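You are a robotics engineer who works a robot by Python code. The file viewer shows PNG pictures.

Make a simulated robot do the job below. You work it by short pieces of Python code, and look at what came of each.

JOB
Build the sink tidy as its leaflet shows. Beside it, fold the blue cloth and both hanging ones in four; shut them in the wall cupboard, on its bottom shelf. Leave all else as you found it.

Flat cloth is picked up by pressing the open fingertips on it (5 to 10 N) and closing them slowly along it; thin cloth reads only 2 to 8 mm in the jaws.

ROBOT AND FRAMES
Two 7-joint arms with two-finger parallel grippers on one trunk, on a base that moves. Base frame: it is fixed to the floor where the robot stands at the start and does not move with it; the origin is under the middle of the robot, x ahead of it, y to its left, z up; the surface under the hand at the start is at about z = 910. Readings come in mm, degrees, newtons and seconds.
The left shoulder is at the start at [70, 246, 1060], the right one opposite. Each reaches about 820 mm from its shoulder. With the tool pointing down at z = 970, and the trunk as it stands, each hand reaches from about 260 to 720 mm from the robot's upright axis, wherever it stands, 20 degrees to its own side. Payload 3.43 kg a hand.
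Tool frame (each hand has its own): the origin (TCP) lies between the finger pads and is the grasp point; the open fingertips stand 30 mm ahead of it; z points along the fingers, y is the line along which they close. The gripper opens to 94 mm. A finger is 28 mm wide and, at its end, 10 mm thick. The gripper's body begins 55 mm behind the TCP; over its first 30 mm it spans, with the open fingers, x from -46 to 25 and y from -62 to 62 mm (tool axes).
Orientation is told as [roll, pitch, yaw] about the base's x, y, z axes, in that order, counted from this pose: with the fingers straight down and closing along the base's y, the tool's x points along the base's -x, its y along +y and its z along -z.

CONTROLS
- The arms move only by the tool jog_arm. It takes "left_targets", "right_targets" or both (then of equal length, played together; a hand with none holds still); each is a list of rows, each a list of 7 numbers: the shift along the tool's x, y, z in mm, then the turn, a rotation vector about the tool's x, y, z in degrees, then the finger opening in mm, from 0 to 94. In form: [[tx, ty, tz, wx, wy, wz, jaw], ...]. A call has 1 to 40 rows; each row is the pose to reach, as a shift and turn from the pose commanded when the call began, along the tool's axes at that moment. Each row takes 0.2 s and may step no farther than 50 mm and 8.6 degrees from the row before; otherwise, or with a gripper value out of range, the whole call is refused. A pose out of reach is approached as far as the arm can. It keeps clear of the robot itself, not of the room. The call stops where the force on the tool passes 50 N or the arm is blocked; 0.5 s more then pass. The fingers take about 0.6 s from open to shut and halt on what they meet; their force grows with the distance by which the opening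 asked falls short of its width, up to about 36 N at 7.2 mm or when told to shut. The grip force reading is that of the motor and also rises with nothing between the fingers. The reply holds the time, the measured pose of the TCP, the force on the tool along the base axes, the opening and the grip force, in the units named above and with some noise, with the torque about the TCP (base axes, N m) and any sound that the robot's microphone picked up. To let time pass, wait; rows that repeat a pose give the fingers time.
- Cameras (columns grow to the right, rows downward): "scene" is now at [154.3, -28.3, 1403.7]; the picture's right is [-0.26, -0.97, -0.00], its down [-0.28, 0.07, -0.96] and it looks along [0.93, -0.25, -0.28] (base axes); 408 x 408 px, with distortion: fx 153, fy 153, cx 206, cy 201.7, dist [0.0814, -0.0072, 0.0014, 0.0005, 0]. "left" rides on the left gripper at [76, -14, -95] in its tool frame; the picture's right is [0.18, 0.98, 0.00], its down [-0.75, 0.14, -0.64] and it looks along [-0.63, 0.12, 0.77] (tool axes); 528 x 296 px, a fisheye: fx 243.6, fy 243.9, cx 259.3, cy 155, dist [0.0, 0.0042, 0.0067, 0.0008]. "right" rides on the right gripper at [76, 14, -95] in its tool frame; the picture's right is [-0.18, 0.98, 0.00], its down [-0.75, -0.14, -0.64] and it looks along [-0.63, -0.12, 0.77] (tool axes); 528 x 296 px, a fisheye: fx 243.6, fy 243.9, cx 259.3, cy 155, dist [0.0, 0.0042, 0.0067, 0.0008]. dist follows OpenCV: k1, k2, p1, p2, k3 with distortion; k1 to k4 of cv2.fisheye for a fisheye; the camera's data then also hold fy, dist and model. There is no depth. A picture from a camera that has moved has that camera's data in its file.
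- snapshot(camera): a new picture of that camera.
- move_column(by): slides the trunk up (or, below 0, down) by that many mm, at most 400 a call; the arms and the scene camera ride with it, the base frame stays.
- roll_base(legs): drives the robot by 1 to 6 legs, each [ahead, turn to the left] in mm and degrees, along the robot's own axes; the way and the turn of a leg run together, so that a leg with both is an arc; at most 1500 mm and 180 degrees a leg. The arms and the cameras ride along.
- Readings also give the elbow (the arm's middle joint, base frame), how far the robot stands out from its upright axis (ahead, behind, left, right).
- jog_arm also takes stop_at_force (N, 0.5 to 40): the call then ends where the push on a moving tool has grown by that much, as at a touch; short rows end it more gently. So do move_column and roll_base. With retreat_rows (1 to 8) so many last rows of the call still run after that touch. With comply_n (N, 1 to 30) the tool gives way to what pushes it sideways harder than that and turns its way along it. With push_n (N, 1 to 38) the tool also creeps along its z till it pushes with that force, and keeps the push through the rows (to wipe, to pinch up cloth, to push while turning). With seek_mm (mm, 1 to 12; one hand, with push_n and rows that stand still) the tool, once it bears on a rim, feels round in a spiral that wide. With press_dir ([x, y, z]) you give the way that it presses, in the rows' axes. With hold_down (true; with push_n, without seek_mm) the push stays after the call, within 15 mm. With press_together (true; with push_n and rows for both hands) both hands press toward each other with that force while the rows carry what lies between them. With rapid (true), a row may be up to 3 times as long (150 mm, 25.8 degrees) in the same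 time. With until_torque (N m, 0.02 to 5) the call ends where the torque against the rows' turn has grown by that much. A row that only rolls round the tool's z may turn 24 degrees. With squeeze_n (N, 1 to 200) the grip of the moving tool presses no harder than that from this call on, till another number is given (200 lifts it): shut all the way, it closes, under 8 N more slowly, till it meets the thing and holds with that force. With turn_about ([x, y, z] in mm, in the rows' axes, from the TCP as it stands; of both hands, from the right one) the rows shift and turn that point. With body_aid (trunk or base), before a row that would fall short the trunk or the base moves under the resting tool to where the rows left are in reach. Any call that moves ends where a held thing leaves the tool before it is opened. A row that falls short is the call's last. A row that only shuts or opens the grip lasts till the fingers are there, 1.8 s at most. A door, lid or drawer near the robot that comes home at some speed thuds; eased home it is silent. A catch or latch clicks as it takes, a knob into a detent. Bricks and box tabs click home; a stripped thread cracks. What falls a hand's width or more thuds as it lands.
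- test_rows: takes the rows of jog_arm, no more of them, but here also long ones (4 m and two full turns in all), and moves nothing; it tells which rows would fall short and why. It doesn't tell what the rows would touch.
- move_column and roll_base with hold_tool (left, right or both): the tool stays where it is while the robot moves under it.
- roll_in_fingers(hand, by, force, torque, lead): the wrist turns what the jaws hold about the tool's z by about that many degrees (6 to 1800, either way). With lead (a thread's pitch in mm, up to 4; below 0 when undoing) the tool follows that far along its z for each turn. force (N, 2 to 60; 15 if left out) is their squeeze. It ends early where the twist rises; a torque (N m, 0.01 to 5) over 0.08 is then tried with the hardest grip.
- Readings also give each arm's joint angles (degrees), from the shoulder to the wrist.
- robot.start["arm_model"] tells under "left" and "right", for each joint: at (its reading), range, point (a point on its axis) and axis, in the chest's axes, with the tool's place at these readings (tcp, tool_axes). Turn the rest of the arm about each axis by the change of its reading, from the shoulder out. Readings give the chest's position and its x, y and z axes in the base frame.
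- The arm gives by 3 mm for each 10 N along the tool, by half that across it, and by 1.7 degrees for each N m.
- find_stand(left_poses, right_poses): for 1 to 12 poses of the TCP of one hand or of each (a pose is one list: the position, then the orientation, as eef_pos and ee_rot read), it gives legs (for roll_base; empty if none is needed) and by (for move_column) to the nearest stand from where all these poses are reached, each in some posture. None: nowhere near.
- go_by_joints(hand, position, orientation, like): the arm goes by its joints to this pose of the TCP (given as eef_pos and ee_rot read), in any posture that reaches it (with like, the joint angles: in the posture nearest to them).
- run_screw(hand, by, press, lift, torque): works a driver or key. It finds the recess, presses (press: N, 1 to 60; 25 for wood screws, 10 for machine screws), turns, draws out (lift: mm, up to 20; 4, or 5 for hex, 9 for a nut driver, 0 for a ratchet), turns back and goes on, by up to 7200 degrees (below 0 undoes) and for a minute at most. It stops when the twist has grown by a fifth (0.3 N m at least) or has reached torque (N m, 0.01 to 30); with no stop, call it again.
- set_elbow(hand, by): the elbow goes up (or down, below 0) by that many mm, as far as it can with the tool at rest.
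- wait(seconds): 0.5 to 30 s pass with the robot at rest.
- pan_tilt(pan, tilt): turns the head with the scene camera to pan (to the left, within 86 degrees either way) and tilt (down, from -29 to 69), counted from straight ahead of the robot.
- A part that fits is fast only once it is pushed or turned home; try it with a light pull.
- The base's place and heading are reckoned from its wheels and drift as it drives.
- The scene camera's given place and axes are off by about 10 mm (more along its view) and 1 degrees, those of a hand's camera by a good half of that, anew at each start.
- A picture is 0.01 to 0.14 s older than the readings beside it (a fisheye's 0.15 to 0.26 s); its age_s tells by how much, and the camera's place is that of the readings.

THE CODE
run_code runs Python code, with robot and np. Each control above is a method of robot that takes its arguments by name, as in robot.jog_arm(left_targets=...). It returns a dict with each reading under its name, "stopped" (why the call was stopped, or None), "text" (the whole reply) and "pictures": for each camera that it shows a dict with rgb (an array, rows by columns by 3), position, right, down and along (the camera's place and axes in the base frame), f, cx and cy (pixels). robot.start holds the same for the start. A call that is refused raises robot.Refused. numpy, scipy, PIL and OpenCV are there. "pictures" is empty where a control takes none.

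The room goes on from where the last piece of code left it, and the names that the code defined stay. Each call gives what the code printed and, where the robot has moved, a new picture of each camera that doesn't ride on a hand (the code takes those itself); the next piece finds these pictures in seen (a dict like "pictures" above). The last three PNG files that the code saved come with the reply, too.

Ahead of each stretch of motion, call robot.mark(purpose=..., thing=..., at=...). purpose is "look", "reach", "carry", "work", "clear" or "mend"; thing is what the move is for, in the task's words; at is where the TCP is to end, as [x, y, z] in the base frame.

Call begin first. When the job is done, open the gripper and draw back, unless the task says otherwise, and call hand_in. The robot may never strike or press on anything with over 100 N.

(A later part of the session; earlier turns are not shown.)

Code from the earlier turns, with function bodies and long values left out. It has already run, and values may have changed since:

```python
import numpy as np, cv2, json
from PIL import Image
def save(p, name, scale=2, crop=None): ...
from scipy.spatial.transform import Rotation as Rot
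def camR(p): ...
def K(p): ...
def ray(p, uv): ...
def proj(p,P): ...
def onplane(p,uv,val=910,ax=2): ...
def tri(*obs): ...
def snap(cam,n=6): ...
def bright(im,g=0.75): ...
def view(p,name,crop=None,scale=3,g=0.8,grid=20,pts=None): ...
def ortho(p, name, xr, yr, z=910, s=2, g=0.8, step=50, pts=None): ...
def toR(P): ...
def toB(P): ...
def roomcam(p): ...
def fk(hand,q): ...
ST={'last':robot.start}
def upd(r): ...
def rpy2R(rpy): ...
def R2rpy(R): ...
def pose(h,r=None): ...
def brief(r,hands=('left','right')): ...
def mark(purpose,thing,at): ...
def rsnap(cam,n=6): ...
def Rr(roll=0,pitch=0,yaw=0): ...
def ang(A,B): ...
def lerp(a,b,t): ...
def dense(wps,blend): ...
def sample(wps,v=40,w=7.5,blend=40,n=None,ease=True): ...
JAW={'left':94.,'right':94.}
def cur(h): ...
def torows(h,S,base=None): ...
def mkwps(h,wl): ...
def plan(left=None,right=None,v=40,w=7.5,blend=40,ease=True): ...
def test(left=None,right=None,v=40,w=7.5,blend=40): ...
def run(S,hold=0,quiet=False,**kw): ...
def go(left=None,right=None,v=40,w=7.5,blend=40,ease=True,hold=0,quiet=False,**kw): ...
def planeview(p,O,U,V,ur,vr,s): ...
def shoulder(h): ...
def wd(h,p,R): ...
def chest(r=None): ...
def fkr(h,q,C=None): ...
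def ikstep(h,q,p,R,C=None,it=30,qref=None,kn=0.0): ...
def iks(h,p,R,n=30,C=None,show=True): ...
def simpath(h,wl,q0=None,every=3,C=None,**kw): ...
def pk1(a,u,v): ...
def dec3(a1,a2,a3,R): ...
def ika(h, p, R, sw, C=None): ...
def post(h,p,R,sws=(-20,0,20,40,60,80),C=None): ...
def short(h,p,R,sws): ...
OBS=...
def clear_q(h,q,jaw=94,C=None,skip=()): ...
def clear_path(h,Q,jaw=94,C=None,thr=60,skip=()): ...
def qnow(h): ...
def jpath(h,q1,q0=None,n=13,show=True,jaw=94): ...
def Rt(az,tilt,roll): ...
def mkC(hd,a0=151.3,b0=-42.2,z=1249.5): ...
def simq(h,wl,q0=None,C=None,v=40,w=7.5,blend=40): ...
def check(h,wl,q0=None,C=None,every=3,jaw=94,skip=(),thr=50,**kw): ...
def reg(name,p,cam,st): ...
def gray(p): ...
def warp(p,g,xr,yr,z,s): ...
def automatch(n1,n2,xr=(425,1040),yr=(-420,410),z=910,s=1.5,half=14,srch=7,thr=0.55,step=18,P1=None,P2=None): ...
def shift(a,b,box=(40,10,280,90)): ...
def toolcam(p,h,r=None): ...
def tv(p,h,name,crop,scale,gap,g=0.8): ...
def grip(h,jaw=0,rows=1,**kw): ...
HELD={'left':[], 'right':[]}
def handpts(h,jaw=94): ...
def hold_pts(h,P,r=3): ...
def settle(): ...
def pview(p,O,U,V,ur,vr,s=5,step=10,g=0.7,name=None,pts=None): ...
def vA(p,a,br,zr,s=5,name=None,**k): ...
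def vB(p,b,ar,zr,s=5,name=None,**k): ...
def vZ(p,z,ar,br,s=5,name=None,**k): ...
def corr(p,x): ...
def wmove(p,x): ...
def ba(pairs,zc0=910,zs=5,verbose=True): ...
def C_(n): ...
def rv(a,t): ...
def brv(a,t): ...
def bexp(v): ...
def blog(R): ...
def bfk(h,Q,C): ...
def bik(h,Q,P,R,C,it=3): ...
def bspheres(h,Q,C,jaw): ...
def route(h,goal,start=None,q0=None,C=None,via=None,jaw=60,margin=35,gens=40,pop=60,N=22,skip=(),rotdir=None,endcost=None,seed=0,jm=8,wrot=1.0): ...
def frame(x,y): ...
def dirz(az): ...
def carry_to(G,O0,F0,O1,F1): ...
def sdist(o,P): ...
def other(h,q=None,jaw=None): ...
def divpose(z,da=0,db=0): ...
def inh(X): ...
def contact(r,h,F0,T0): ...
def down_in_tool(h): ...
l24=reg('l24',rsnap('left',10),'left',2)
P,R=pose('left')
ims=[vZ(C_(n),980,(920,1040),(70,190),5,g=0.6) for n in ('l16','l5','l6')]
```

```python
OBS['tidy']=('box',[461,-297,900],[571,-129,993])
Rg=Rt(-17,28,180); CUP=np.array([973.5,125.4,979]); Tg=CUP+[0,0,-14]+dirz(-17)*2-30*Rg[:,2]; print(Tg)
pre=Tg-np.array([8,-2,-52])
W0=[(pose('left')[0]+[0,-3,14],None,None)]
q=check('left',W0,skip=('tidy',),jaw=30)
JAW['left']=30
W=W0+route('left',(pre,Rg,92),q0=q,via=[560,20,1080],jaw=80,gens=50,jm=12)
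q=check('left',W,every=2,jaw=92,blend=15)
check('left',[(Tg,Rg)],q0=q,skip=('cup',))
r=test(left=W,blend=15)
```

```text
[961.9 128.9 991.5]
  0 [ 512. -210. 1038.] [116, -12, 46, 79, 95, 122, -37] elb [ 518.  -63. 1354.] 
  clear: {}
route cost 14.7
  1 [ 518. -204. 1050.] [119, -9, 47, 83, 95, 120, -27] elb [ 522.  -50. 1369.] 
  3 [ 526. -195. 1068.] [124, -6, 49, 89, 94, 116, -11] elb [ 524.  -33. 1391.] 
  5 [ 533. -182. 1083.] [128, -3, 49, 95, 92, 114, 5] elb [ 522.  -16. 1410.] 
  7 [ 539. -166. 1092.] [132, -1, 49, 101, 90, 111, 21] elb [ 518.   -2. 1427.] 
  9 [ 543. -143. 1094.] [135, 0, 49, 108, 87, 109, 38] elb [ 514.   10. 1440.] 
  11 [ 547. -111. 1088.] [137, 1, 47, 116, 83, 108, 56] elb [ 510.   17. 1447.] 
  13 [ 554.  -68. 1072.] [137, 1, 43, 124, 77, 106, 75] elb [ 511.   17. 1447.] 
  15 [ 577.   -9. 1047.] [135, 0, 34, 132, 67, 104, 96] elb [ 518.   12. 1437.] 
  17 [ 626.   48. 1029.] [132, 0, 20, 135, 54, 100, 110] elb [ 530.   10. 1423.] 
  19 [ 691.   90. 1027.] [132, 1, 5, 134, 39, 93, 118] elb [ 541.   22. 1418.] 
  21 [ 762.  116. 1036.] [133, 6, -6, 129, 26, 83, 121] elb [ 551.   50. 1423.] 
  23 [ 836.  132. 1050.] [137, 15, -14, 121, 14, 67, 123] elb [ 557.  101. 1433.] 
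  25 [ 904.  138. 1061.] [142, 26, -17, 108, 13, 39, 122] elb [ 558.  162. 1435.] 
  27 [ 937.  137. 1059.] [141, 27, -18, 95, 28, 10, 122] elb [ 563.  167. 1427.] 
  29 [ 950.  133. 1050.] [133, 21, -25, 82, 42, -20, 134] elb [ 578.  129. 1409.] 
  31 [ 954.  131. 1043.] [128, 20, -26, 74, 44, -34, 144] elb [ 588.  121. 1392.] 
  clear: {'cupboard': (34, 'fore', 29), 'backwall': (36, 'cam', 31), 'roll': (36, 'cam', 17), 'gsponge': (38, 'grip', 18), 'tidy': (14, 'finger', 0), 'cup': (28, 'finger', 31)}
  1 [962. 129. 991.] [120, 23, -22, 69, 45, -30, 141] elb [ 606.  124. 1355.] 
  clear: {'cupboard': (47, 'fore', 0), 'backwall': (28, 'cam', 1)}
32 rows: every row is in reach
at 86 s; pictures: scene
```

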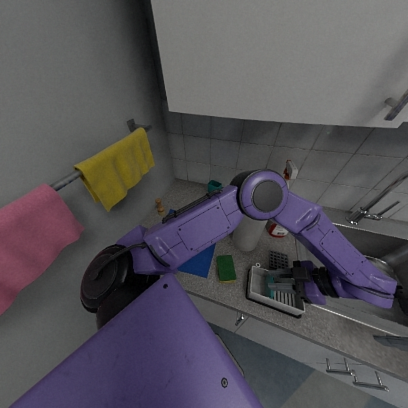

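```python
q=check('left',W0,skip=('tidy',),jaw=30)
W=W0+route('left',(pre,Rg,92),q0=q,via=[560,20,1080],jaw=80,gens=80,jm=12,wrot=2.5,margin=32)
q=check('left',W,every=3,jaw=92,blend=15)
r=test(left=W,blend=15)
```

```text
0 [ 512. -210. 1038.] [116, -12, 46, 79, 95, 122, -37] elb [ 518.  -63. 1354.] 
  clear: {}
route cost 19.8
  2 [ 506. -193. 1066.] [117, -12, 41, 75, 100, 138, -47] elb [ 519.  -62. 1354.] 
  5 [ 490. -161. 1101.] [119, -8, 36, 79, 104, 153, -49] elb [ 531.  -43. 1366.] 
  8 [ 450.  -72. 1105.] [130, 8, 33, 108, 131, 121, -8] elb [ 552.   40. 1417.] 
  11 [ 473.   24. 1069.] [147, 21, 19, 130, 130, 90, 8] elb [ 530.  132. 1464.] 
  14 [ 571.   85. 1048.] [156, 28, 0, 127, 120, 78, 5] elb [ 518.  189. 1469.] 
  17 [ 685.  116. 1043.] [153, 32, -6, 111, 117, 76, -3] elb [ 534.  204. 1450.] 
  20 [ 803.  131. 1044.] [144, 37, -3, 91, 117, 71, -7] elb [ 561.  209. 1418.] 
  23 [ 906.  133. 1045.] [138, 44, 3, 78, 117, 53, -4] elb [ 577.  230. 1383.] 
  26 [ 954.  131. 1043.] [134, 51, 8, 74, 119, 38, -2] elb [ 581.  251. 1357.] 
  clear: {'cupboard': (37, 'fore', 21), 'backwall': (36, 'cam', 26), 'yellow': (24, 'upper', 26), 'rail': (42, 'upper', 26), 'roll': (30, 'cam', 12), 'tidy': (17, 'finger', 0), 'cup': (27, 'finger', 25)}
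27 rows: every row is in reach
at 86 s; pictures: scene
```

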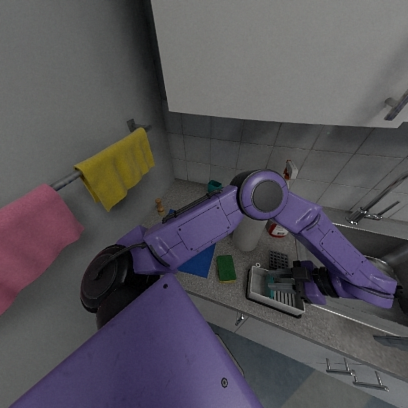

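```python
mark('reach','cup',Tg)
go(left=W,blend=15); settle()
l26=reg('l26',rsnap('left',10),'left',2); view(l26,'a.png',None,2.6)
vZ(C_('l26'),979,(930,1020),(70,180),8,'b.png',g=0.7)
```

```text
t 91.5 stopped: None
  left p [ 954.8  131.1 1043. ] rpy [  0.   28.  163.1] F [ 1.3  1.2 -0.4] T [-0.19, 0.14, -0.13] gap 92.0 gf 0.0 elb [ 581.3  247.6 1358. ] q [134.  50.   7.  74. 121.  38.  -2.]
  >> left joints allow a turn about the tool's z of: [170.0, -190.0]
  base [146.8 -40.1] hd -30.3 chest z 1248.0
at 92 s; pictures: scene, a.png, b.png
```

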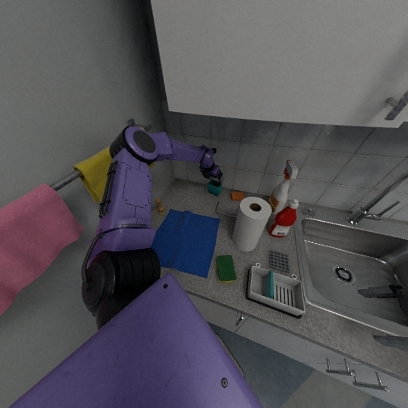

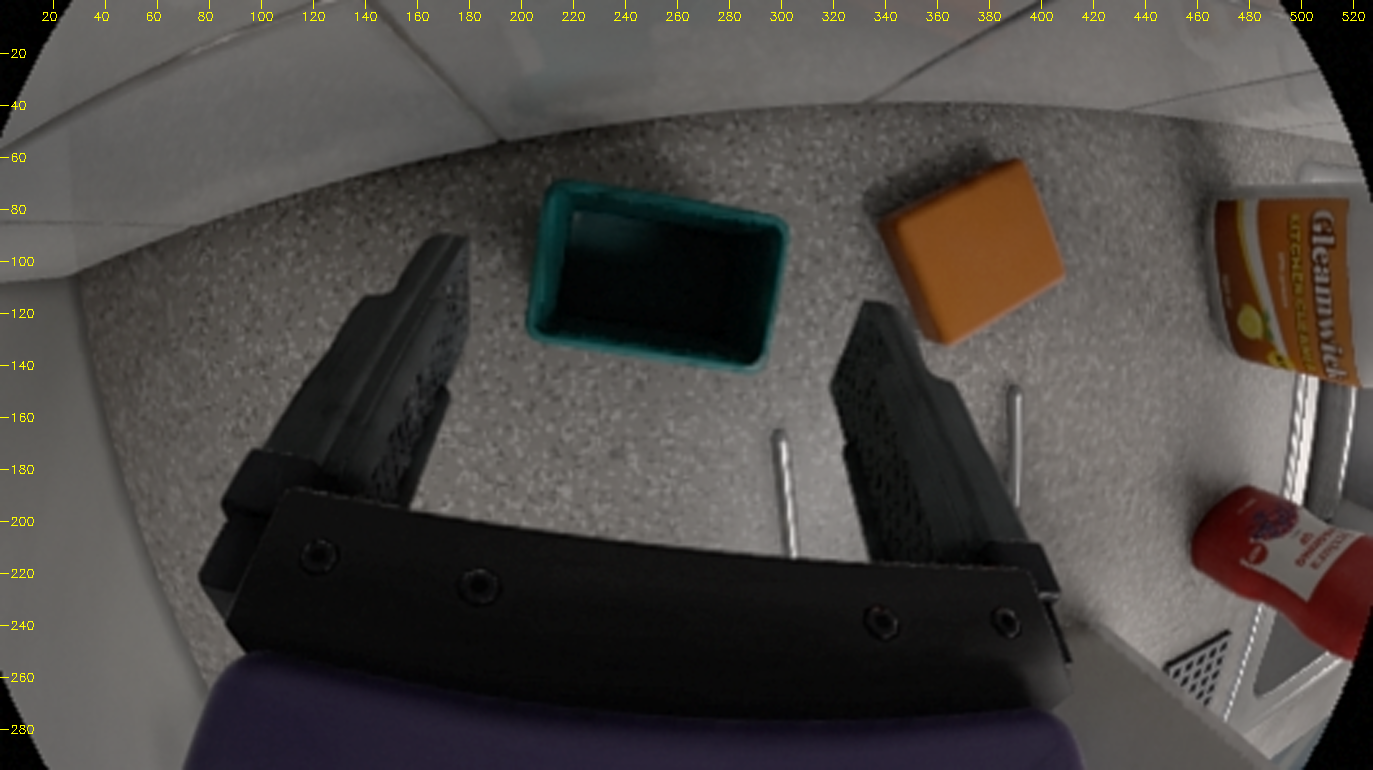

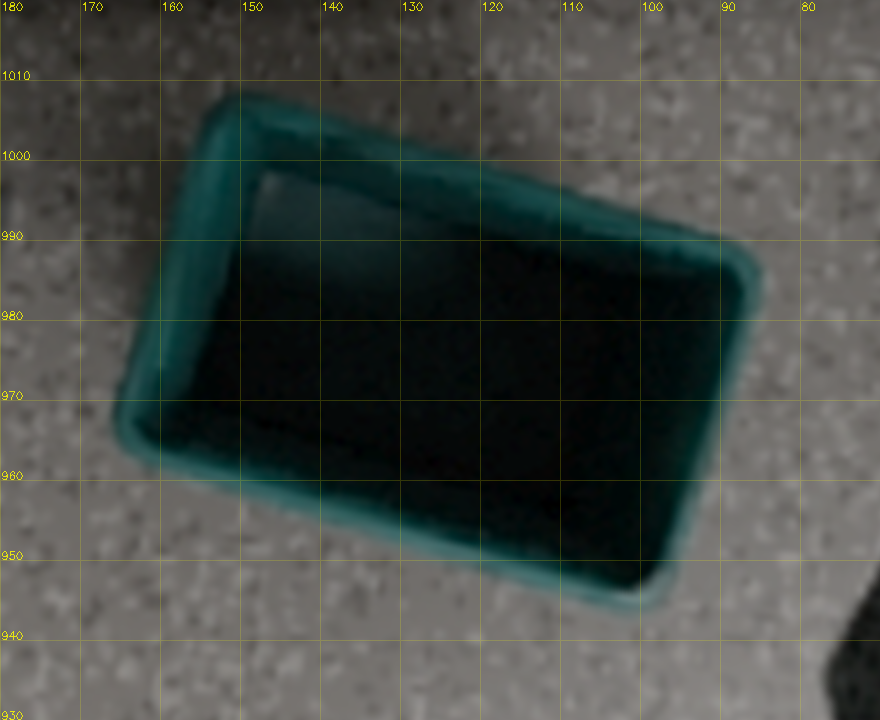

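```python
Rg=Rt(-17.3,28,180); CUP=np.array([976,125.3,979]); Tg=CUP+[0,0,-14]+dirz(-17)*3-30*Rg[:,2]
go(left=[(Tg,Rg)],v=22)
r=grip('left',0,2,squeeze_n=20); settle()
GC=pose('left'); l27=reg('l27',rsnap('left',10),'left',2)
vZ(C_('l27'),979,(930,1020),(70,180),8,'b.png',g=0.7)
```

```text
t 93.3 stopped: None
  left p [965.3 128.6 990.9] rpy [  0.1  28.  162.6] F [0.5 1.6 0.3] T [-0.2, 0.11, -0.11] gap 92.0 gf 0.0 elb [ 598.5  236.3 1323. ] q [122.  50.  14.  68. 123.  34.  -4.]
  >> left joints allow a turn about the tool's z of: [170.0, -190.0]
  base [146.8 -40.1] hd -30.3 chest z 1248.0
t 94.7 stopped: None
  left p [965.1 128.  991.8] rpy [ -0.1  28.1 162.5] F [0.5 2.  1.4] T [-0.21, 0.11, -0.13] gap 73.5 gf 17.6 elb [ 598.5  236.3 1324. ] q [122.  50.  14.  68. 123.  34.  -3.]
  >> left joints allow a turn about the tool's z of: [170.0, -190.0]
  base [146.8 -40.1] hd -30.3 chest z 1248.0
at 95 s; pictures: scene, b.png
```

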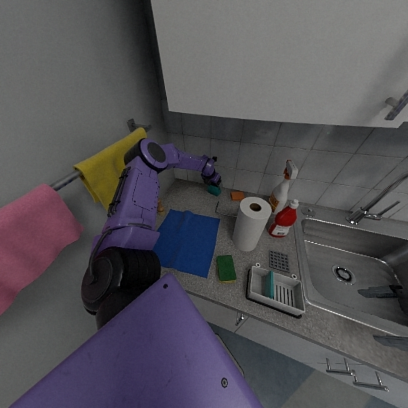

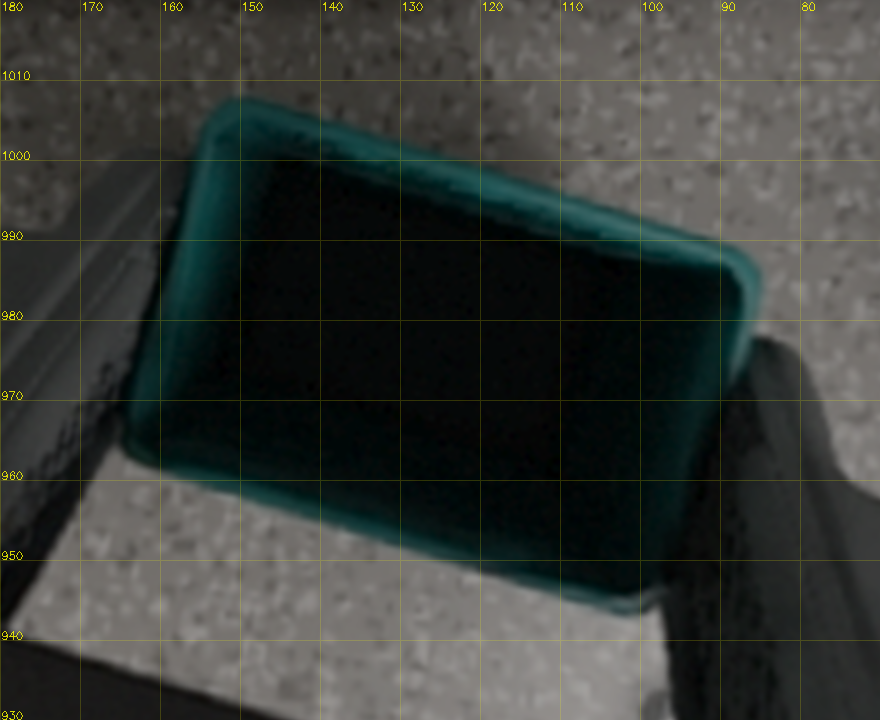

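```python
CO=np.array([975.5,125,910.]); CF=frame(dirz(-17.3),[0,0,1])
def cuppose(z,a=511.5,b=-163.5): return carry_to(GC,CO,CF,[a,b,z],frame(dirz(-90),[0,0,1]))
hold_pts('left',[CO+CF@np.array([x,z,w]) for x in (-21,21) for z in (3,35,66) for w in (-34,0,34)],3)
OBS.pop('cup',None)
W0=[(GC[0]+[-8,2,25],GC[1])]
q=check('left',W0,skip=('counter',),jaw=74)
W=W0+route('left',cuppose(1002),q0=q,via=[560,30,1100],jaw=74,gens=70,jm=12,wrot=2,margin=32)+[cuppose(984)]
q=check('left',W,every=3,jaw=74,blend=15)
check('left',[cuppose(928)],q0=q,jaw=74,skip=('tidy','counter'))
r=test(left=W,blend=15)
```

```text
0 [ 957.  130. 1017.] [129, 51, 10, 72, 121, 35, -2] elb [ 589.  245. 1343.] 
  clear: {'backwall': (33, 'cam', 0), 'yellow': (29, 'upper', 0), 'rail': (47, 'upper', 0)}
route cost 13.2
  2 [ 899.  110. 1041.] [140, 48, 5, 82, 117, 49, -10] elb [ 572.  247. 1378.] 
  5 [ 800.   75. 1077.] [151, 42, 3, 95, 116, 68, -23] elb [ 546.  238. 1423.] 
  8 [ 695.   30. 1106.] [159, 38, 6, 109, 118, 78, -27] elb [ 520.  232. 1452.] 
  11 [ 597.  -31. 1124.] [161, 35, 17, 121, 125, 78, -19] elb [ 505.  221. 1470.] 
  14 [ 531. -123. 1125.] [155, 25, 34, 123, 131, 67, -4] elb [ 507.  163. 1482.] 
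  17 [ 520. -148. 1103.] [155, 28, 34, 132, 125, 43, -1] elb [ 511.  177. 1477.] 
  20 [ 511. -153. 1078.] [157, 26, 27, 141, 114, 16, 7] elb [ 504.  174. 1483.] 
  21 [ 511. -153. 1066.] [156, 23, 25, 141, 113, 12, 10] elb [ 502.  158. 1486.] 
  clear: {'cupboard': (32, 'fore', 6), 'backwall': (32, 'cam', 0), 'counter': (22, 'held', 0), 'yellow': (29, 'upper', 1), 'rail': (46, 'upper', 1), 'roll': (29, 'grip', 8), 'tidy': (-9, 'held', 21)}
  1 [ 511. -153. 1010.] [153, -2, 18, 139, 121, -16, 24] elb [ 463.   43. 1492.] 
  clear: {}
22 rows: every row is in reach
at 95 s; pictures: scene
```

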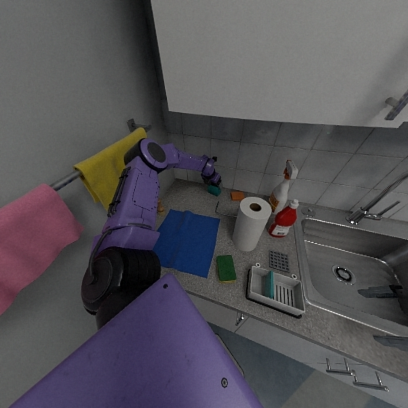

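```python
def cuppose(z,a=511.5,b=-163.5): return carry_to(GC,CO,CF,[a,b,z],frame(dirz(90),[0,0,1]))
post('left',*cuppose(930),(0,20,40,60))
q=check('left',W0,skip=('counter',),jaw=74)
W=W0+route('left',cuppose(1002),q0=q,via=[560,30,1100],jaw=74,gens=70,jm=12,wrot=2,margin=32)+[cuppose(984)]
q=check('left',W,every=3,jaw=74,blend=15)
check('left',[cuppose(928)],q0=q,jaw=74,skip=('tidy','counter'))
r=test(left=W+[cuppose(928)],blend=15)
```

```text
sw 0 -
  sw 20 elb [ 493.  -34. 1423.] [133, -10, 36, 101, -10, -79, 22] | [133, -10, 36, 101, 125, 79, 157]
  sw 40 elb [ 551.   -2. 1385.] [122, 2, 47, 101, -23, -92, 38] | [122, 2, 47, 101, 103, 92, 163]
  sw 60 elb [ 593.   26. 1327.] [109, 12, 60, 101, -31, -108, 53] | [109, 12, 60, 101, 80, 108, 164]
  0 [ 957.  130. 1017.] [129, 51, 10, 72, 121, 35, -2] elb [ 589.  245. 1343.] 
  clear: {'backwall': (33, 'cam', 0), 'yellow': (29, 'upper', 0), 'rail': (47, 'upper', 0)}
route cost 15.2
  2 [ 890.  129. 1045.] [146, 41, -7, 92, 114, 35, 23] elb [ 557.  231. 1412.] 
  5 [ 803.  151. 1040.] [149, 22, -16, 108, 112, 39, 48] elb [ 532.  159. 1462.] 
  8 [ 708.  131. 1041.] [150, 3, -13, 124, 115, 42, 79] elb [ 491.   70. 1485.] 
  11 [ 619.   68. 1076.] [162, -8, 3, 134, 126, 53, 97] elb [ 416.   41. 1511.] 
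  14 [ 546.  -14. 1109.] [168, -6, 23, 131, 131, 73, 117] elb [ 390.   57. 1523.] 
  17 [ 507. -119. 1108.] [162, -15, 32, 115, 142, 81, 132] elb [ 386.    5. 1502.] 
  20 [ 512. -174. 1066.] [150, -21, 30, 102, 147, 80, 139] elb [ 409.  -43. 1464.] 
  clear: {'cupboard': (42, 'fore', 3), 'backwall': (32, 'cam', 0), 'counter': (22, 'held', 0), 'yellow': (31, 'upper', 0), 'rail': (49, 'upper', 0), 'roll': (30, 'grip', 12), 'tidy': (-9, 'held', 20)}
  1 [ 512. -174. 1010.] [140, -21, 29, 101, 143, 73, 147] elb [ 438.  -61. 1434.] 
  clear: {}
22 rows: every row is in reach
at 95 s; pictures: scene
```

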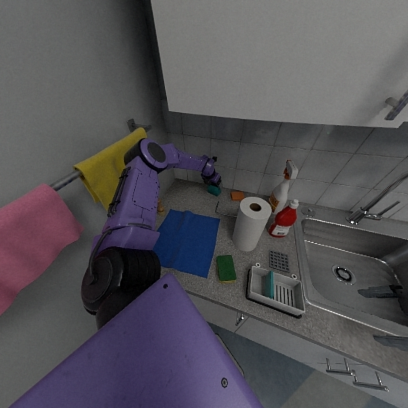

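```python
mark('carry','cup',cuppose(928)[0])
go(left=W,blend=15); settle()
l28=reg('l28',rsnap('left',10),'left',2); view(l28,'a.png',None,2.6)
vZ(C_('l28'),974.5,(450,585),(-260,-110),7,'b.png',g=0.8)
s28=reg('s28',rsnap('scene',8),'scene',2); view(s28,'c.png',(230,235,320,325),10,grid=10)
```

```text
t 100.0 stopped: None
  left p [ 511.8 -173.9 1066.3] rpy [ -0.3  28.2 -90.1] F [-0.  -0.4  0.6] T [-0.02, -0.01, 0.01] gap 73.4 gf 17.2 elb [ 462.1  -19.6 1459. ] q [143. -11.  36. 102. 131.  84. 149.]
  >> left joints allow a turn about the tool's z of: [330.0, -20.0]
  base [146.8 -40.1] hd -30.3 chest z 1249.1
at 100 s; pictures: scene, a.png, b.png, c.png
```

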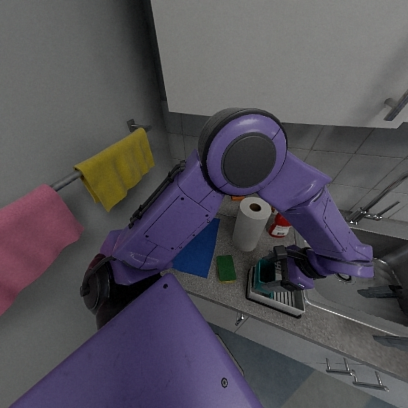

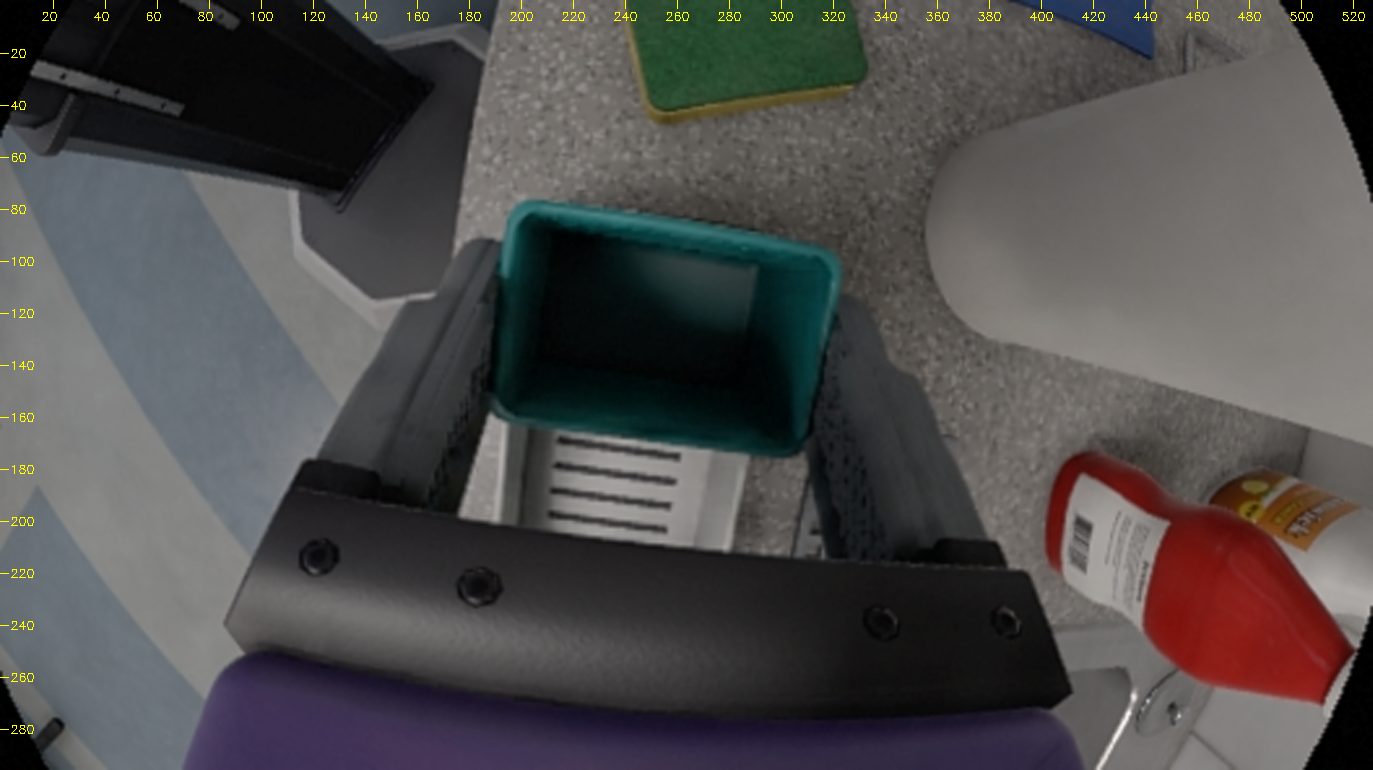

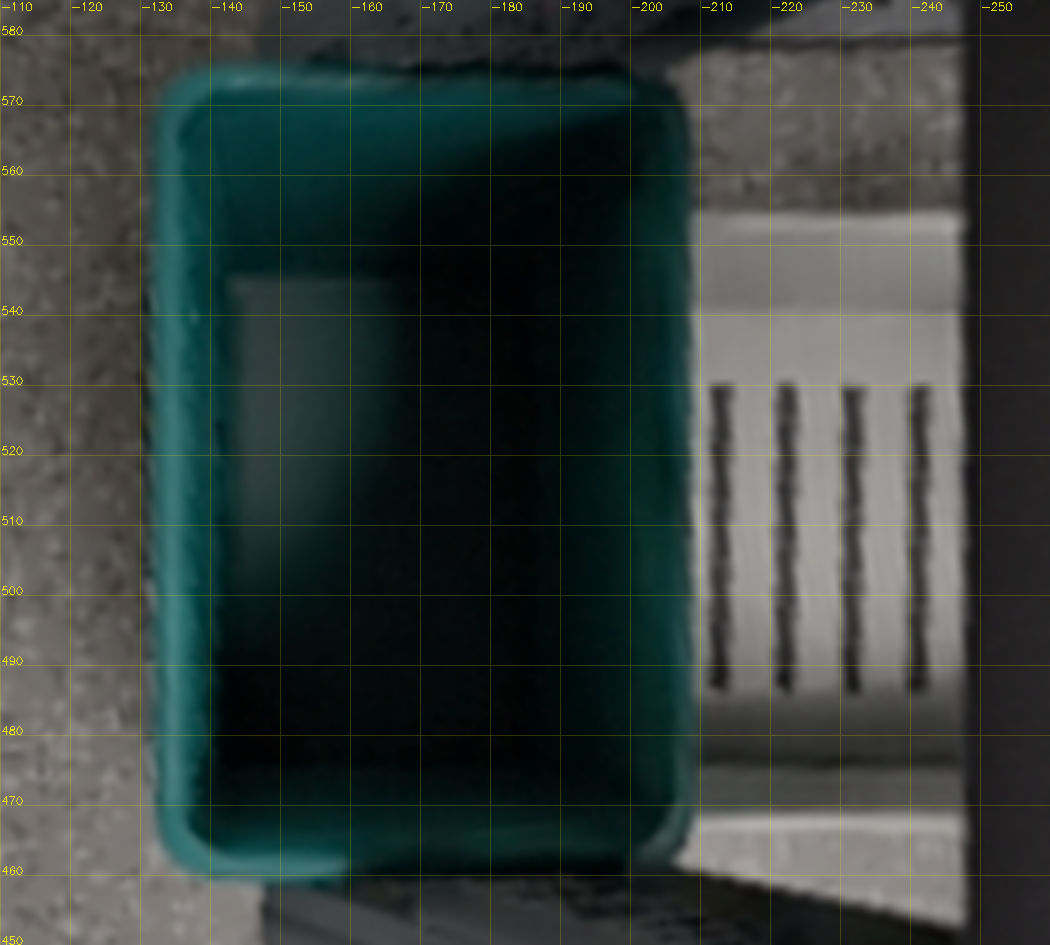

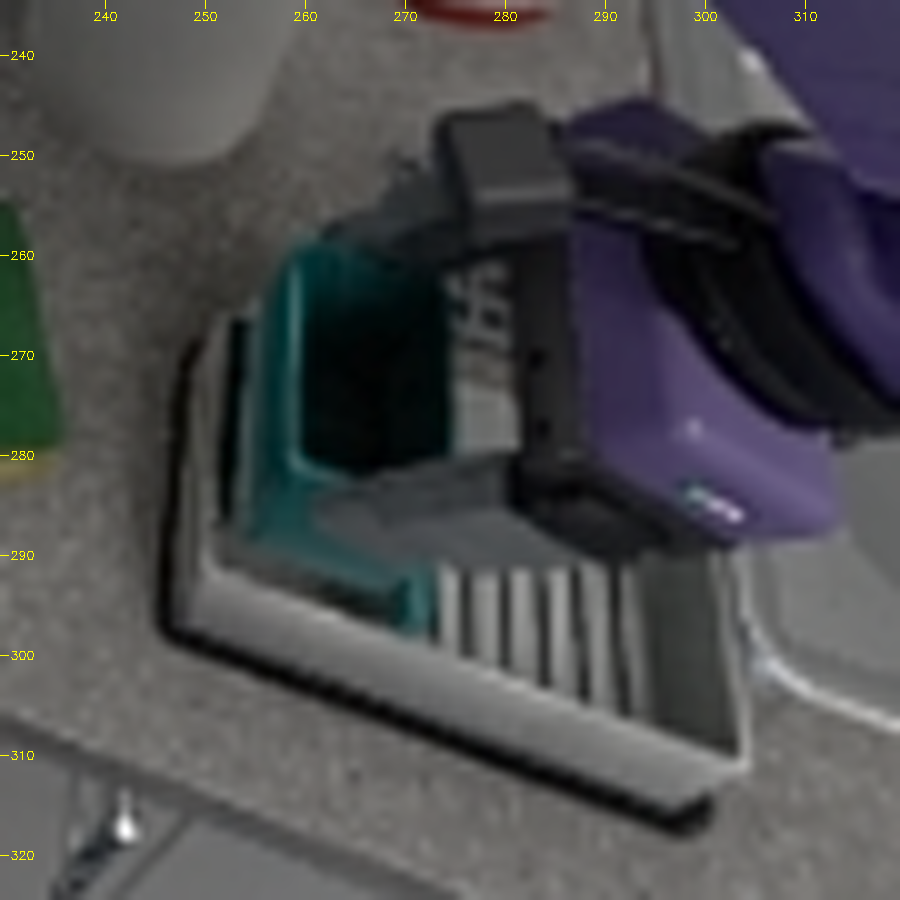

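```python
P,R=pose('left')
r=go(left=[(P+[-0.8,0,-3],R),([P[0]-0.8,P[1],1010],R)],v=6,blend=2,ease=False,stop_at_force=4)
if not r['stopped']:
    mark('clear','cup',[511,-190,1060])
    grip('left',92,2); HELD['left']=[]
    l29=reg('l29',rsnap('left',8),'left',2); view(l29,'a.png',None,2.6)
```

```text
t 103.2 stopped: None
  left p [ 511.3 -174.4 1010.1] rpy [ -0.4  28.1 -90.1] F [-0.4  0.2  0.1] T [-0.07, -0.06, -0.03] gap 73.4 gf 16.9 elb [ 476.4  -43.7 1429. ] q [135. -14.  34. 101. 131.  77. 154.]
  >> left joints allow a turn about the tool's z of: [330.0, -10.0]
  base [146.8 -40.1] hd -30.3 chest z 1249.0
t 104.0 stopped: None
  left p [ 511.4 -174.5 1009.9] rpy [ -0.4  28.1 -90.1] F [-0.5  0.2  0.5] T [-0.05, -0.07, -0.04] gap 92.4 gf 0.0 elb [ 476.4  -43.6 1428. ] q [135. -14.  34. 101. 131.  77. 154.]
  >> left joints allow a turn about the tool's z of: [330.0, -10.0]
  base [146.8 -40.1] hd -30.3 chest z 1249.0
at 104 s; pictures: scene, a.png
```

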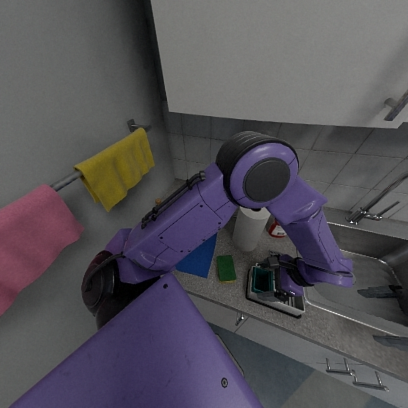

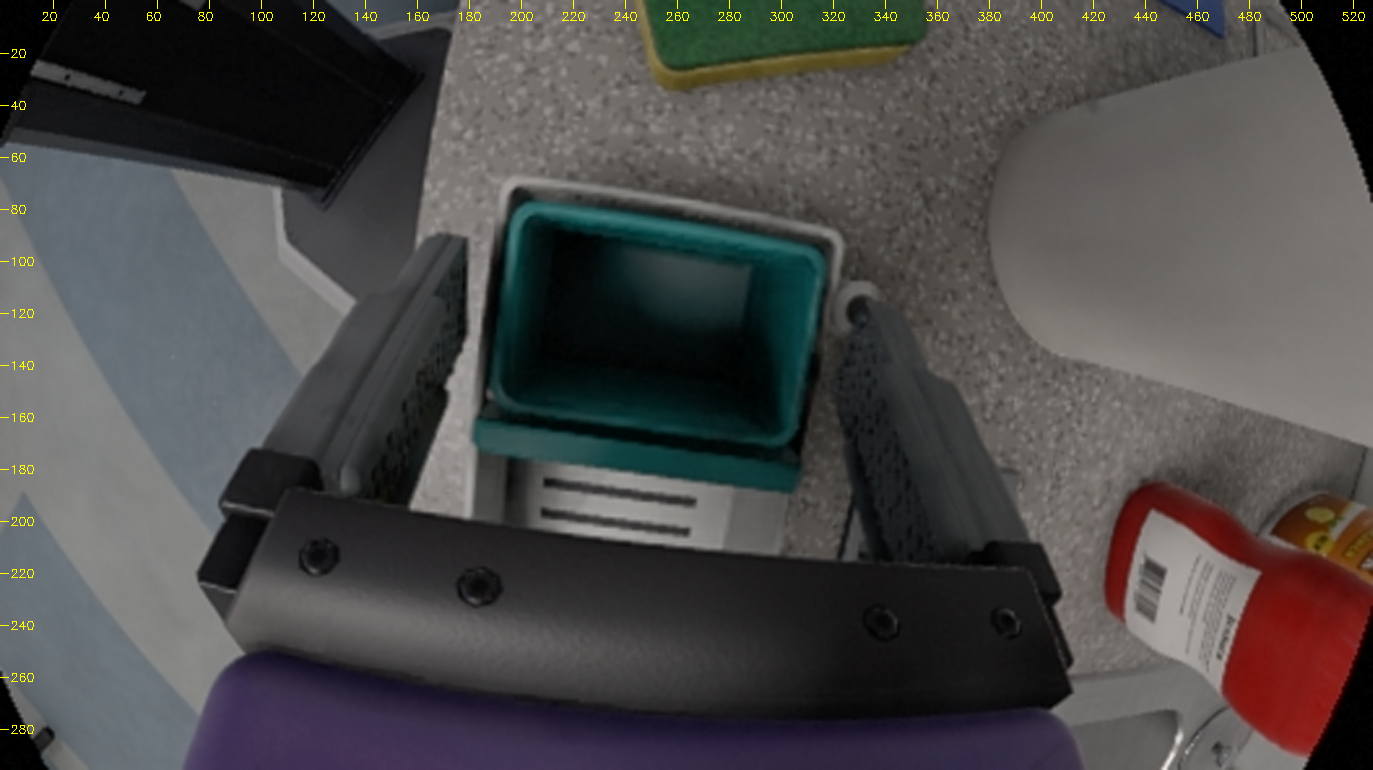

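```python
ims=[vZ(C_(n),913,(795,920),(-60,100),5,g=0.7) for n in ('l18','l26')]
Image.fromarray(np.hstack(ims)).save('a.png')
RO=np.array([814.5,19,913.]); RF=frame(dirz(1.3),[0,0,1])
for yaw,off in ((-88.7,36),(91.3,36)):
    G=(RO+off*dirz(91.3)+[0,0,27.3],Rr(0,0,yaw))
    print('pick',yaw); post('left',*G,(0,20,40))
    Pp=carry_to(G,RO,RF,[563,-213,1045],frame([0,0,-1],dirz(0)))
    print('place',Pp[0],np.round(Pp[1],2).tolist()); post('left',*Pp,(-20,0,20,40,60))
```

```text
pick -88.7
  sw 0 elb [ 592.   93. 1380.] [124, 17, -11, 86, 11, -43, -68]
  sw 20 elb [ 600.  157. 1369.] [126, 32, 2, 86, -19, -47, -47] | [126, 32, 2, 86, 137, 47, 108]
  sw 40 elb [ 602.  215. 1337.] [122, 46, 18, 86, -40, -57, -31] | [122, 46, 18, 86, 109, 57, 118]
place [ 590.3 -177.  1045. ] [[0.0, 0.0, -1.0], [1.0, -0.0, 0.0], [-0.0, -1.0, 0.0]]
  sw -20 -
  sw 0 -
  sw 20 -
  sw 40 elb [ 608.   36. 1239.] [93, 14, 36, 55, 84, -156, 23] | [93, 14, 36, 55, 129, 156, 69]
  sw 60 elb [ 615.   64. 1210.] [85, 20, 56, 55, 66, -152, 29] | [85, 20, 56, 55, 119, 152, 81]
pick 91.3
  sw 0 elb [ 592.   93. 1380.] [124, 17, -11, 86, 11, -43, 112]
  sw 20 elb [ 600.  157. 1369.] [126, 32, 2, 86, -19, -47, 133] | [126, 32, 2, 86, 137, 47, -72]
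  sw 40 elb [ 602.  214. 1337.] [122, 46, 18, 86, -40, -57, 149] | [122, 46, 18, 86, 109, 57, -62]
place [ 590.3 -177.  1045. ] [[0.0, 0.0, -1.0], [-1.0, 0.0, 0.0], [0.0, 1.0, 0.0]]
  sw -20 -
  sw 0 -
  sw 20 -
  sw 40 elb [ 608.   36. 1239.] [93, 13, 36, 55, 84, -156, -157] | [93, 13, 36, 55, 129, 156, -111]
  sw 60 elb [ 615.   64. 1210.] [85, 20, 56, 55, 66, -152, -151] | [85, 20, 56, 55, 119, 152, -99]
at 104 s; pictures: a.png
```

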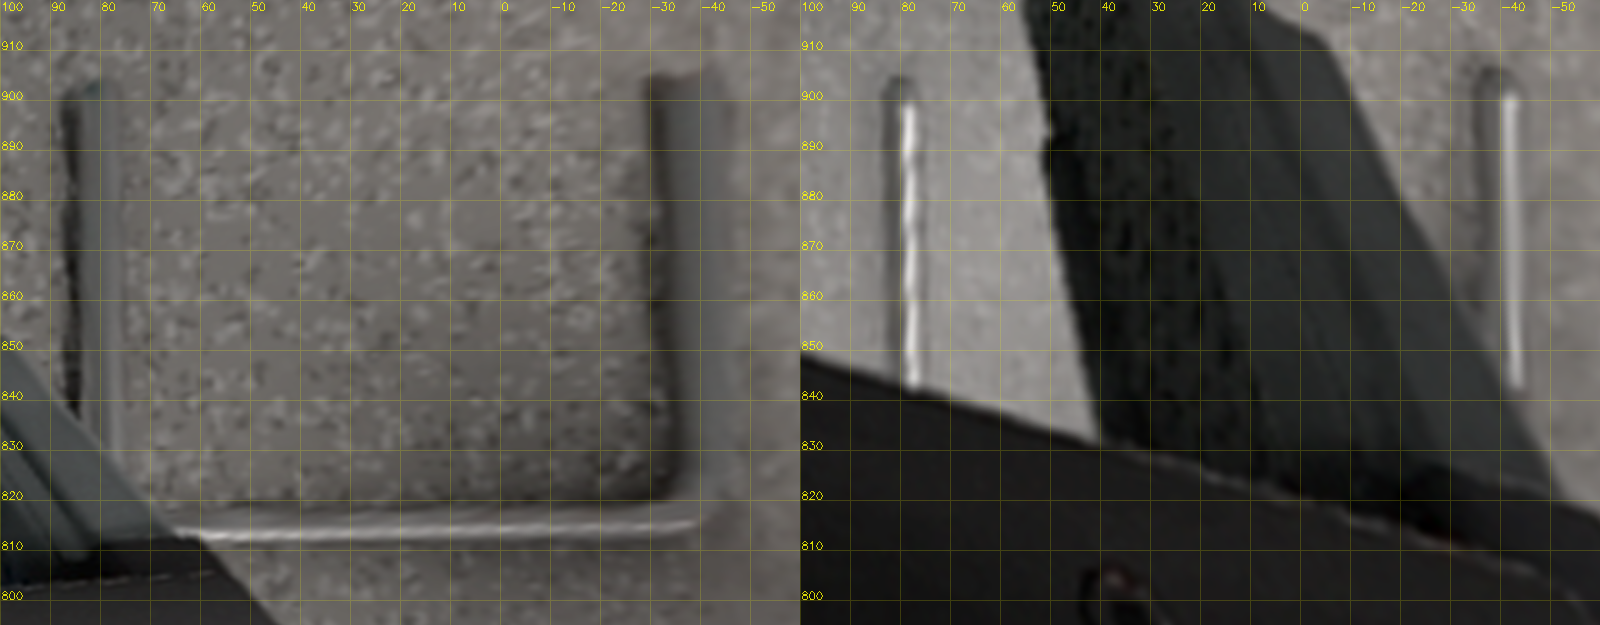

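```python
RO=np.array([814.3,20,913.])
for yaw,off in ((-88.7,36),(91.3,36)):
    G=(RO+off*dirz(91.3)+[0,0,27.3],Rr(0,0,yaw))
    Pp=carry_to(G,RO,RF,[563,-213,1045],frame([0,0,-1],dirz(180)))
    print('place',Pp[0],np.round(Pp[1],2).tolist()); post('left',*Pp,(-20,-10,0,10,20,30,40,60))
```

```text
place [ 535.7 -249.  1045. ] [[-0.0, 0.0, 1.0], [-1.0, 0.0, -0.0], [-0.0, -1.0, 0.0]]
  sw -20 -
  sw -10 -
  sw 0 -
  sw 10 -
  sw 20 -
  sw 30 -
  sw 40 -
  sw 60 -
place [ 535.7 -249.  1045. ] [[0.0, -0.0, 1.0], [1.0, -0.0, -0.0], [0.0, 1.0, 0.0]]
  sw -20 -
  sw -10 -
  sw 0 -
  sw 10 -
  sw 20 -
  sw 30 -
  sw 40 -
  sw 60 -
at 104 s; pictures: none, as the robot has not moved
```

```python
G=(RO+36*dirz(91.3)+[0,0,27.3],Rr(0,0,-88.7))
Pp=carry_to(G,RO,RF,[563,-213,1045],frame([0,0,-1],dirz(180)))
for hd in (-45,-55,-65,-75):
  for z in (1249,1150):
    print(hd,z); C=mkC(hd,146.8,-40.1,z)
    for sw in (0,20,40,60,90,120):
        qs=ika('left',*Pp,sw,C)
        if qs: print('  sw',sw,'elb',np.round(fkr('left',qs[0],C)[2][3]),' | '.join(str(np.round(q).astype(int).tolist()) for q in qs))
print('right inserting')
for nm,R in (('vert cam front',Rr(0,0,-90)),('vert cam right',Rr(0,0,90))):
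    print(nm); post('right',[563,-240,1050],R,(40,60,80,100,120))
print('right taking from the side')
for x in (1,-1):
    R=frame([x,0,0],[0,0,-x]); print(np.round(R,1).tolist()); post('right',[500,-270,1080],R,(60,90,120,150))
```

```text
-45 1249
-45 1150
  sw 20 elb [ 443. -123. 1341.] [138, -15, 44, 123, -45, -138, -56] | [138, -15, 44, 123, 30, 138, 20]
-55 1249
  sw 20 elb [ 438. -218. 1366.] [121, -19, 30, 121, -43, -135, -40] | [121, -19, 30, 121, 36, 135, 39]
-55 1150
  sw 20 elb [ 452. -158. 1350.] [139, -9, 40, 131, -39, -140, -48] | [139, -9, 40, 131, 34, 140, 25]
-65 1249
  sw 20 elb [ 435. -262. 1368.] [121, -13, 26, 129, -39, -134, -33] | [121, -13, 26, 129, 42, 134, 48]
-65 1150
  sw 0 elb [ 360. -181. 1374.] [152, -20, 32, 139, -42, -112, -60] | [152, -20, 32, 139, 66, 112, 47]
  sw 20 elb [ 454. -195. 1358.] [141, -3, 34, 139, -34, -140, -41] | [141, -3, 34, 139, 39, 140, 32]
-75 1249
  sw 20 elb [ 426. -310. 1365.] [119, -7, 20, 135, -38, -130, -27] | [119, -7, 20, 135, 48, 130, 59]
-75 1150
right inserting
vert cam front
  sw 40 elb [ 312. -395. 1399.] [125, 1, 51, 92, -30, -68, 145] | [125, 1, 51, 92, 112, 68, -73]
  sw 60 elb [ 315. -440. 1346.] [112, 9, 65, 92, -44, -82, 158] | [112, 9, 65, 92, 89, 82, -70]
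  sw 80 elb [ 316. -464. 1280.] [97, 13, 81, 92, -53, -99, 168] | [97, 13, 81, 92, 66, 99, -73]
  sw 100 elb [ 315. -464. 1210.] [81, 13, 98, 92, 42, 118, -83]
  sw 120 elb [ 311. -440. 1144.] [67, 9, 114, 92, 12, 140, -100]
vert cam right
  sw 40 elb [ 312. -395. 1399.] [125, 1, 51, 92, -30, -68, -35] | [125, 1, 51, 92, 112, 68, 107]
  sw 60 elb [ 315. -440. 1346.] [112, 9, 65, 92, -44, -82, -22] | [112, 9, 65, 92, 89, 82, 110]
  sw 80 elb [ 316. -464. 1280.] [97, 13, 81, 92, -53, -99, -12] | [97, 13, 81, 92, 66, 99, 107]
  sw 100 elb [ 315. -464. 1210.] [81, 13, 98, 92, -58, -118, -3] | [81, 13, 98, 92, 42, 118, 97]
  sw 120 elb [ 311. -440. 1144.] [67, 9, 114, 92, -60, -140, 7] | [67, 9, 114, 92, 12, 140, 80]
right taking from the side
[[1.0, 0.0, -0.0], [0.0, 0.0, 1.0], [0.0, -1.0, 0.0]]
  sw 60 elb [ 234. -538. 1269.] [99, 34, 50, 92, 46, -85, 167]
  sw 90 elb [ 190. -549. 1175.] [72, 42, 86, 92, 148, 82, -40]
  sw 120 elb [ 168. -510. 1081.] [43, 36, 124, 92, -9, -92, -150] | [43, 36, 124, 92, 116, 92, -25]
  sw 150 -
[[-1.0, 0.0, 0.0], [0.0, 0.0, 1.0], [0.0, 1.0, -0.0]]
  sw 60 elb [ 234. -538. 1269.] [99, 34, 50, 92, 46, -85, -13]
  sw 90 elb [ 190. -549. 1175.] [72, 42, 86, 92, 15, -82, 7] | [72, 42, 86, 92, 148, 82, 140]
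  sw 120 elb [ 168. -510. 1081.] [43, 36, 124, 92, -9, -92, 30] | [43, 36, 124, 92, 116, 92, 155]
  sw 150 -
at 104 s; pictures: none, as the robot has not moved
```

```python
def handover(H,beta,lam):
    f=dirz(beta); l=dirz(beta+90); up=np.array([0,0,1.]); s,c=np.sin(np.radians(lam)),np.cos(np.radians(lam))
    zl=-s*l-c*up; zr=c*l-s*up
    RL=np.stack([f,np.cross(zl,f),zl],1); RR=np.stack([f,np.cross(zr,f),zr],1)
    return (np.array(H)-27*zl,RL),(np.array(H)+50*f-14*zr,RR)
HL,HR=handover([470,-300,1075],-40,42)
print('legs',-HL[1][:,1],HR[1][:,2]); post('left',*HL,(20,40,60,80)); post('right',*HR,(40,60,80,100))
Rg=Rr(0,0,91.3); Tg=RO+35*dirz(91.3)+[0,0,27.5]
W0=[(pose('left')[0]+[0,-6,30],None,None)]
q=check('left',W0,skip=('tidy',),jaw=92)
w=Rot.from_matrix(Rg@pose('left')[1].T).as_rotvec(); print(w)
W=W0+route('left',(Tg+[0,0,65],Rg,28),q0=q,via=[560,20,1070],jaw=50,gens=70,jm=12,wrot=2,margin=32,rotdir='long' if w[2]>0 else None)
q=check('left',W,every=3,jaw=50,blend=15)
check('left',[(Tg,Rg)],q0=q,skip=('counter',),jaw=28)
r=test(left=W,blend=15)
```

```text
legs [ 0.5  0.6 -0.7] [ 0.5  0.6 -0.7]
  sw 20 elb [ 501.   44. 1470.] [144, 4, 31, 112, 50, -39, 170] | [144, 4, 31, 112, -150, 39, -30]
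  sw 40 elb [ 560.   87. 1428.] [134, 18, 42, 112, 11, -32, -164]
  sw 60 elb [ 602.  119. 1364.] [119, 29, 58, 112, -26, -38, -132] | [119, 29, 58, 112, 134, 38, 28]
  sw 80 elb [ 624.  138. 1286.] [100, 36, 78, 112, -48, -51, -112] | [100, 36, 78, 112, 105, 51, 41]
  sw 40 -
  sw 60 elb [ 129. -553. 1360.] [130, 50, 39, 120, -22, -28, -144] | [130, 50, 39, 120, 144, 28, 21] | [-50, 130, -141, 120, -22, -28, -144] | [-50, 130, -141, 120, 144, 28, 21]
  sw 80 elb [ 108. -576. 1278.] [104, 61, 68, 120, -50, -42, -118] | [104, 61, 68, 120, 108, 42, 41]
  sw 100 elb [ 100. -572. 1190.] [66, 61, 110, 120, -63, -60, -104] | [66, 61, 110, 120, 85, 60, 44]
  0 [ 511. -181. 1040.] [139, -13, 35, 100, 131, 81, 151] elb [ 469.  -34. 1442.] 
  clear: {}
[-0.   0.8 -3. ]
route cost 14.9
  2 [ 521. -166. 1052.] [141, -10, 36, 104, 126, 81, 139] elb [ 471.  -18. 1455.] 
  5 [ 534. -147. 1067.] [145, -4, 37, 111, 120, 79, 122] elb [ 476.   10. 1470.] 
  8 [ 543. -131. 1075.] [147, 2, 38, 117, 114, 76, 105] elb [ 483.   40. 1480.] 
  11 [ 551. -115. 1080.] [149, 9, 37, 122, 110, 73, 86] elb [ 496.   75. 1484.] 
  14 [ 565.  -90. 1089.] [151, 18, 35, 125, 107, 73, 62] elb [ 509.  122. 1483.] 
  17 [ 594.  -49. 1106.] [156, 30, 28, 126, 104, 77, 30] elb [ 514.  184. 1474.] 
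  20 [ 646.    1. 1116.] [160, 39, 18, 121, 101, 83, -6] elb [ 516.  237. 1454.] 
  23 [ 730.   42. 1083.] [153, 47, 13, 108, 99, 80, -41] elb [ 543.  256. 1416.] 
  26 [ 805.   54. 1014.] [134, 50, 19, 91, 101, 70, -61] elb [ 581.  244. 1363.] 
  27 [ 814.   55. 1006.] [132, 50, 20, 89, 102, 69, -63] elb [ 585.  241. 1357.] 
  clear: {'yellow': (31, 'upper', 25), 'rail': (48, 'upper', 25), 'roll': (31, 'grip', 22), 'tidy': (5, 'finger', 0)}
  2 [814.  55. 948.] [122, 49, 22, 86, 103, 61, -61] elb [ 600.  229. 1330.] 
  3 [814.  55. 940.] [121, 49, 23, 86, 103, 60, -60] elb [ 602.  227. 1326.] 
  clear: {'yellow': (36, 'upper', 0)}
28 rows: every row is in reach
at 104 s; pictures: scene
```

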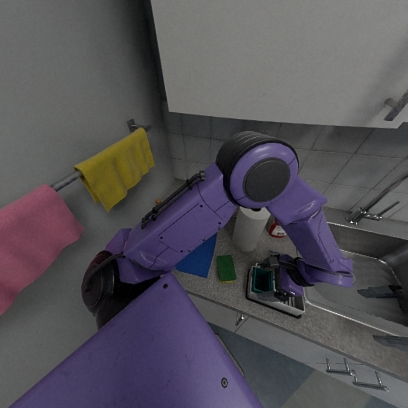

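```python
mark('reach','rail',Tg)
go(left=W,blend=15); settle()
l30=reg('l30',rsnap('left',10),'left',2); view(l30,'a.png',None,2.6)
vZ(C_('l30'),913,(790,920),(-60,100),6,'b.png',g=0.7)
```

```text
t 110.3 stopped: None
  left p [ 814.    54.2 1005.9] rpy [ 0.   0.1 91.1] F [ 0.  -0.7  1. ] T [0.09, 0.02, 0.01] gap 28.1 gf 0.0 elb [ 585.3  242.2 1355. ] q [131.  51.  21.  89. 101.  70. -64.]
  >> left joints allow a turn about the tool's z of: [100.0, -260.0]
  base [146.8 -40.1] hd -30.3 chest z 1248.7
at 111 s; pictures: scene, a.png, b.png
```

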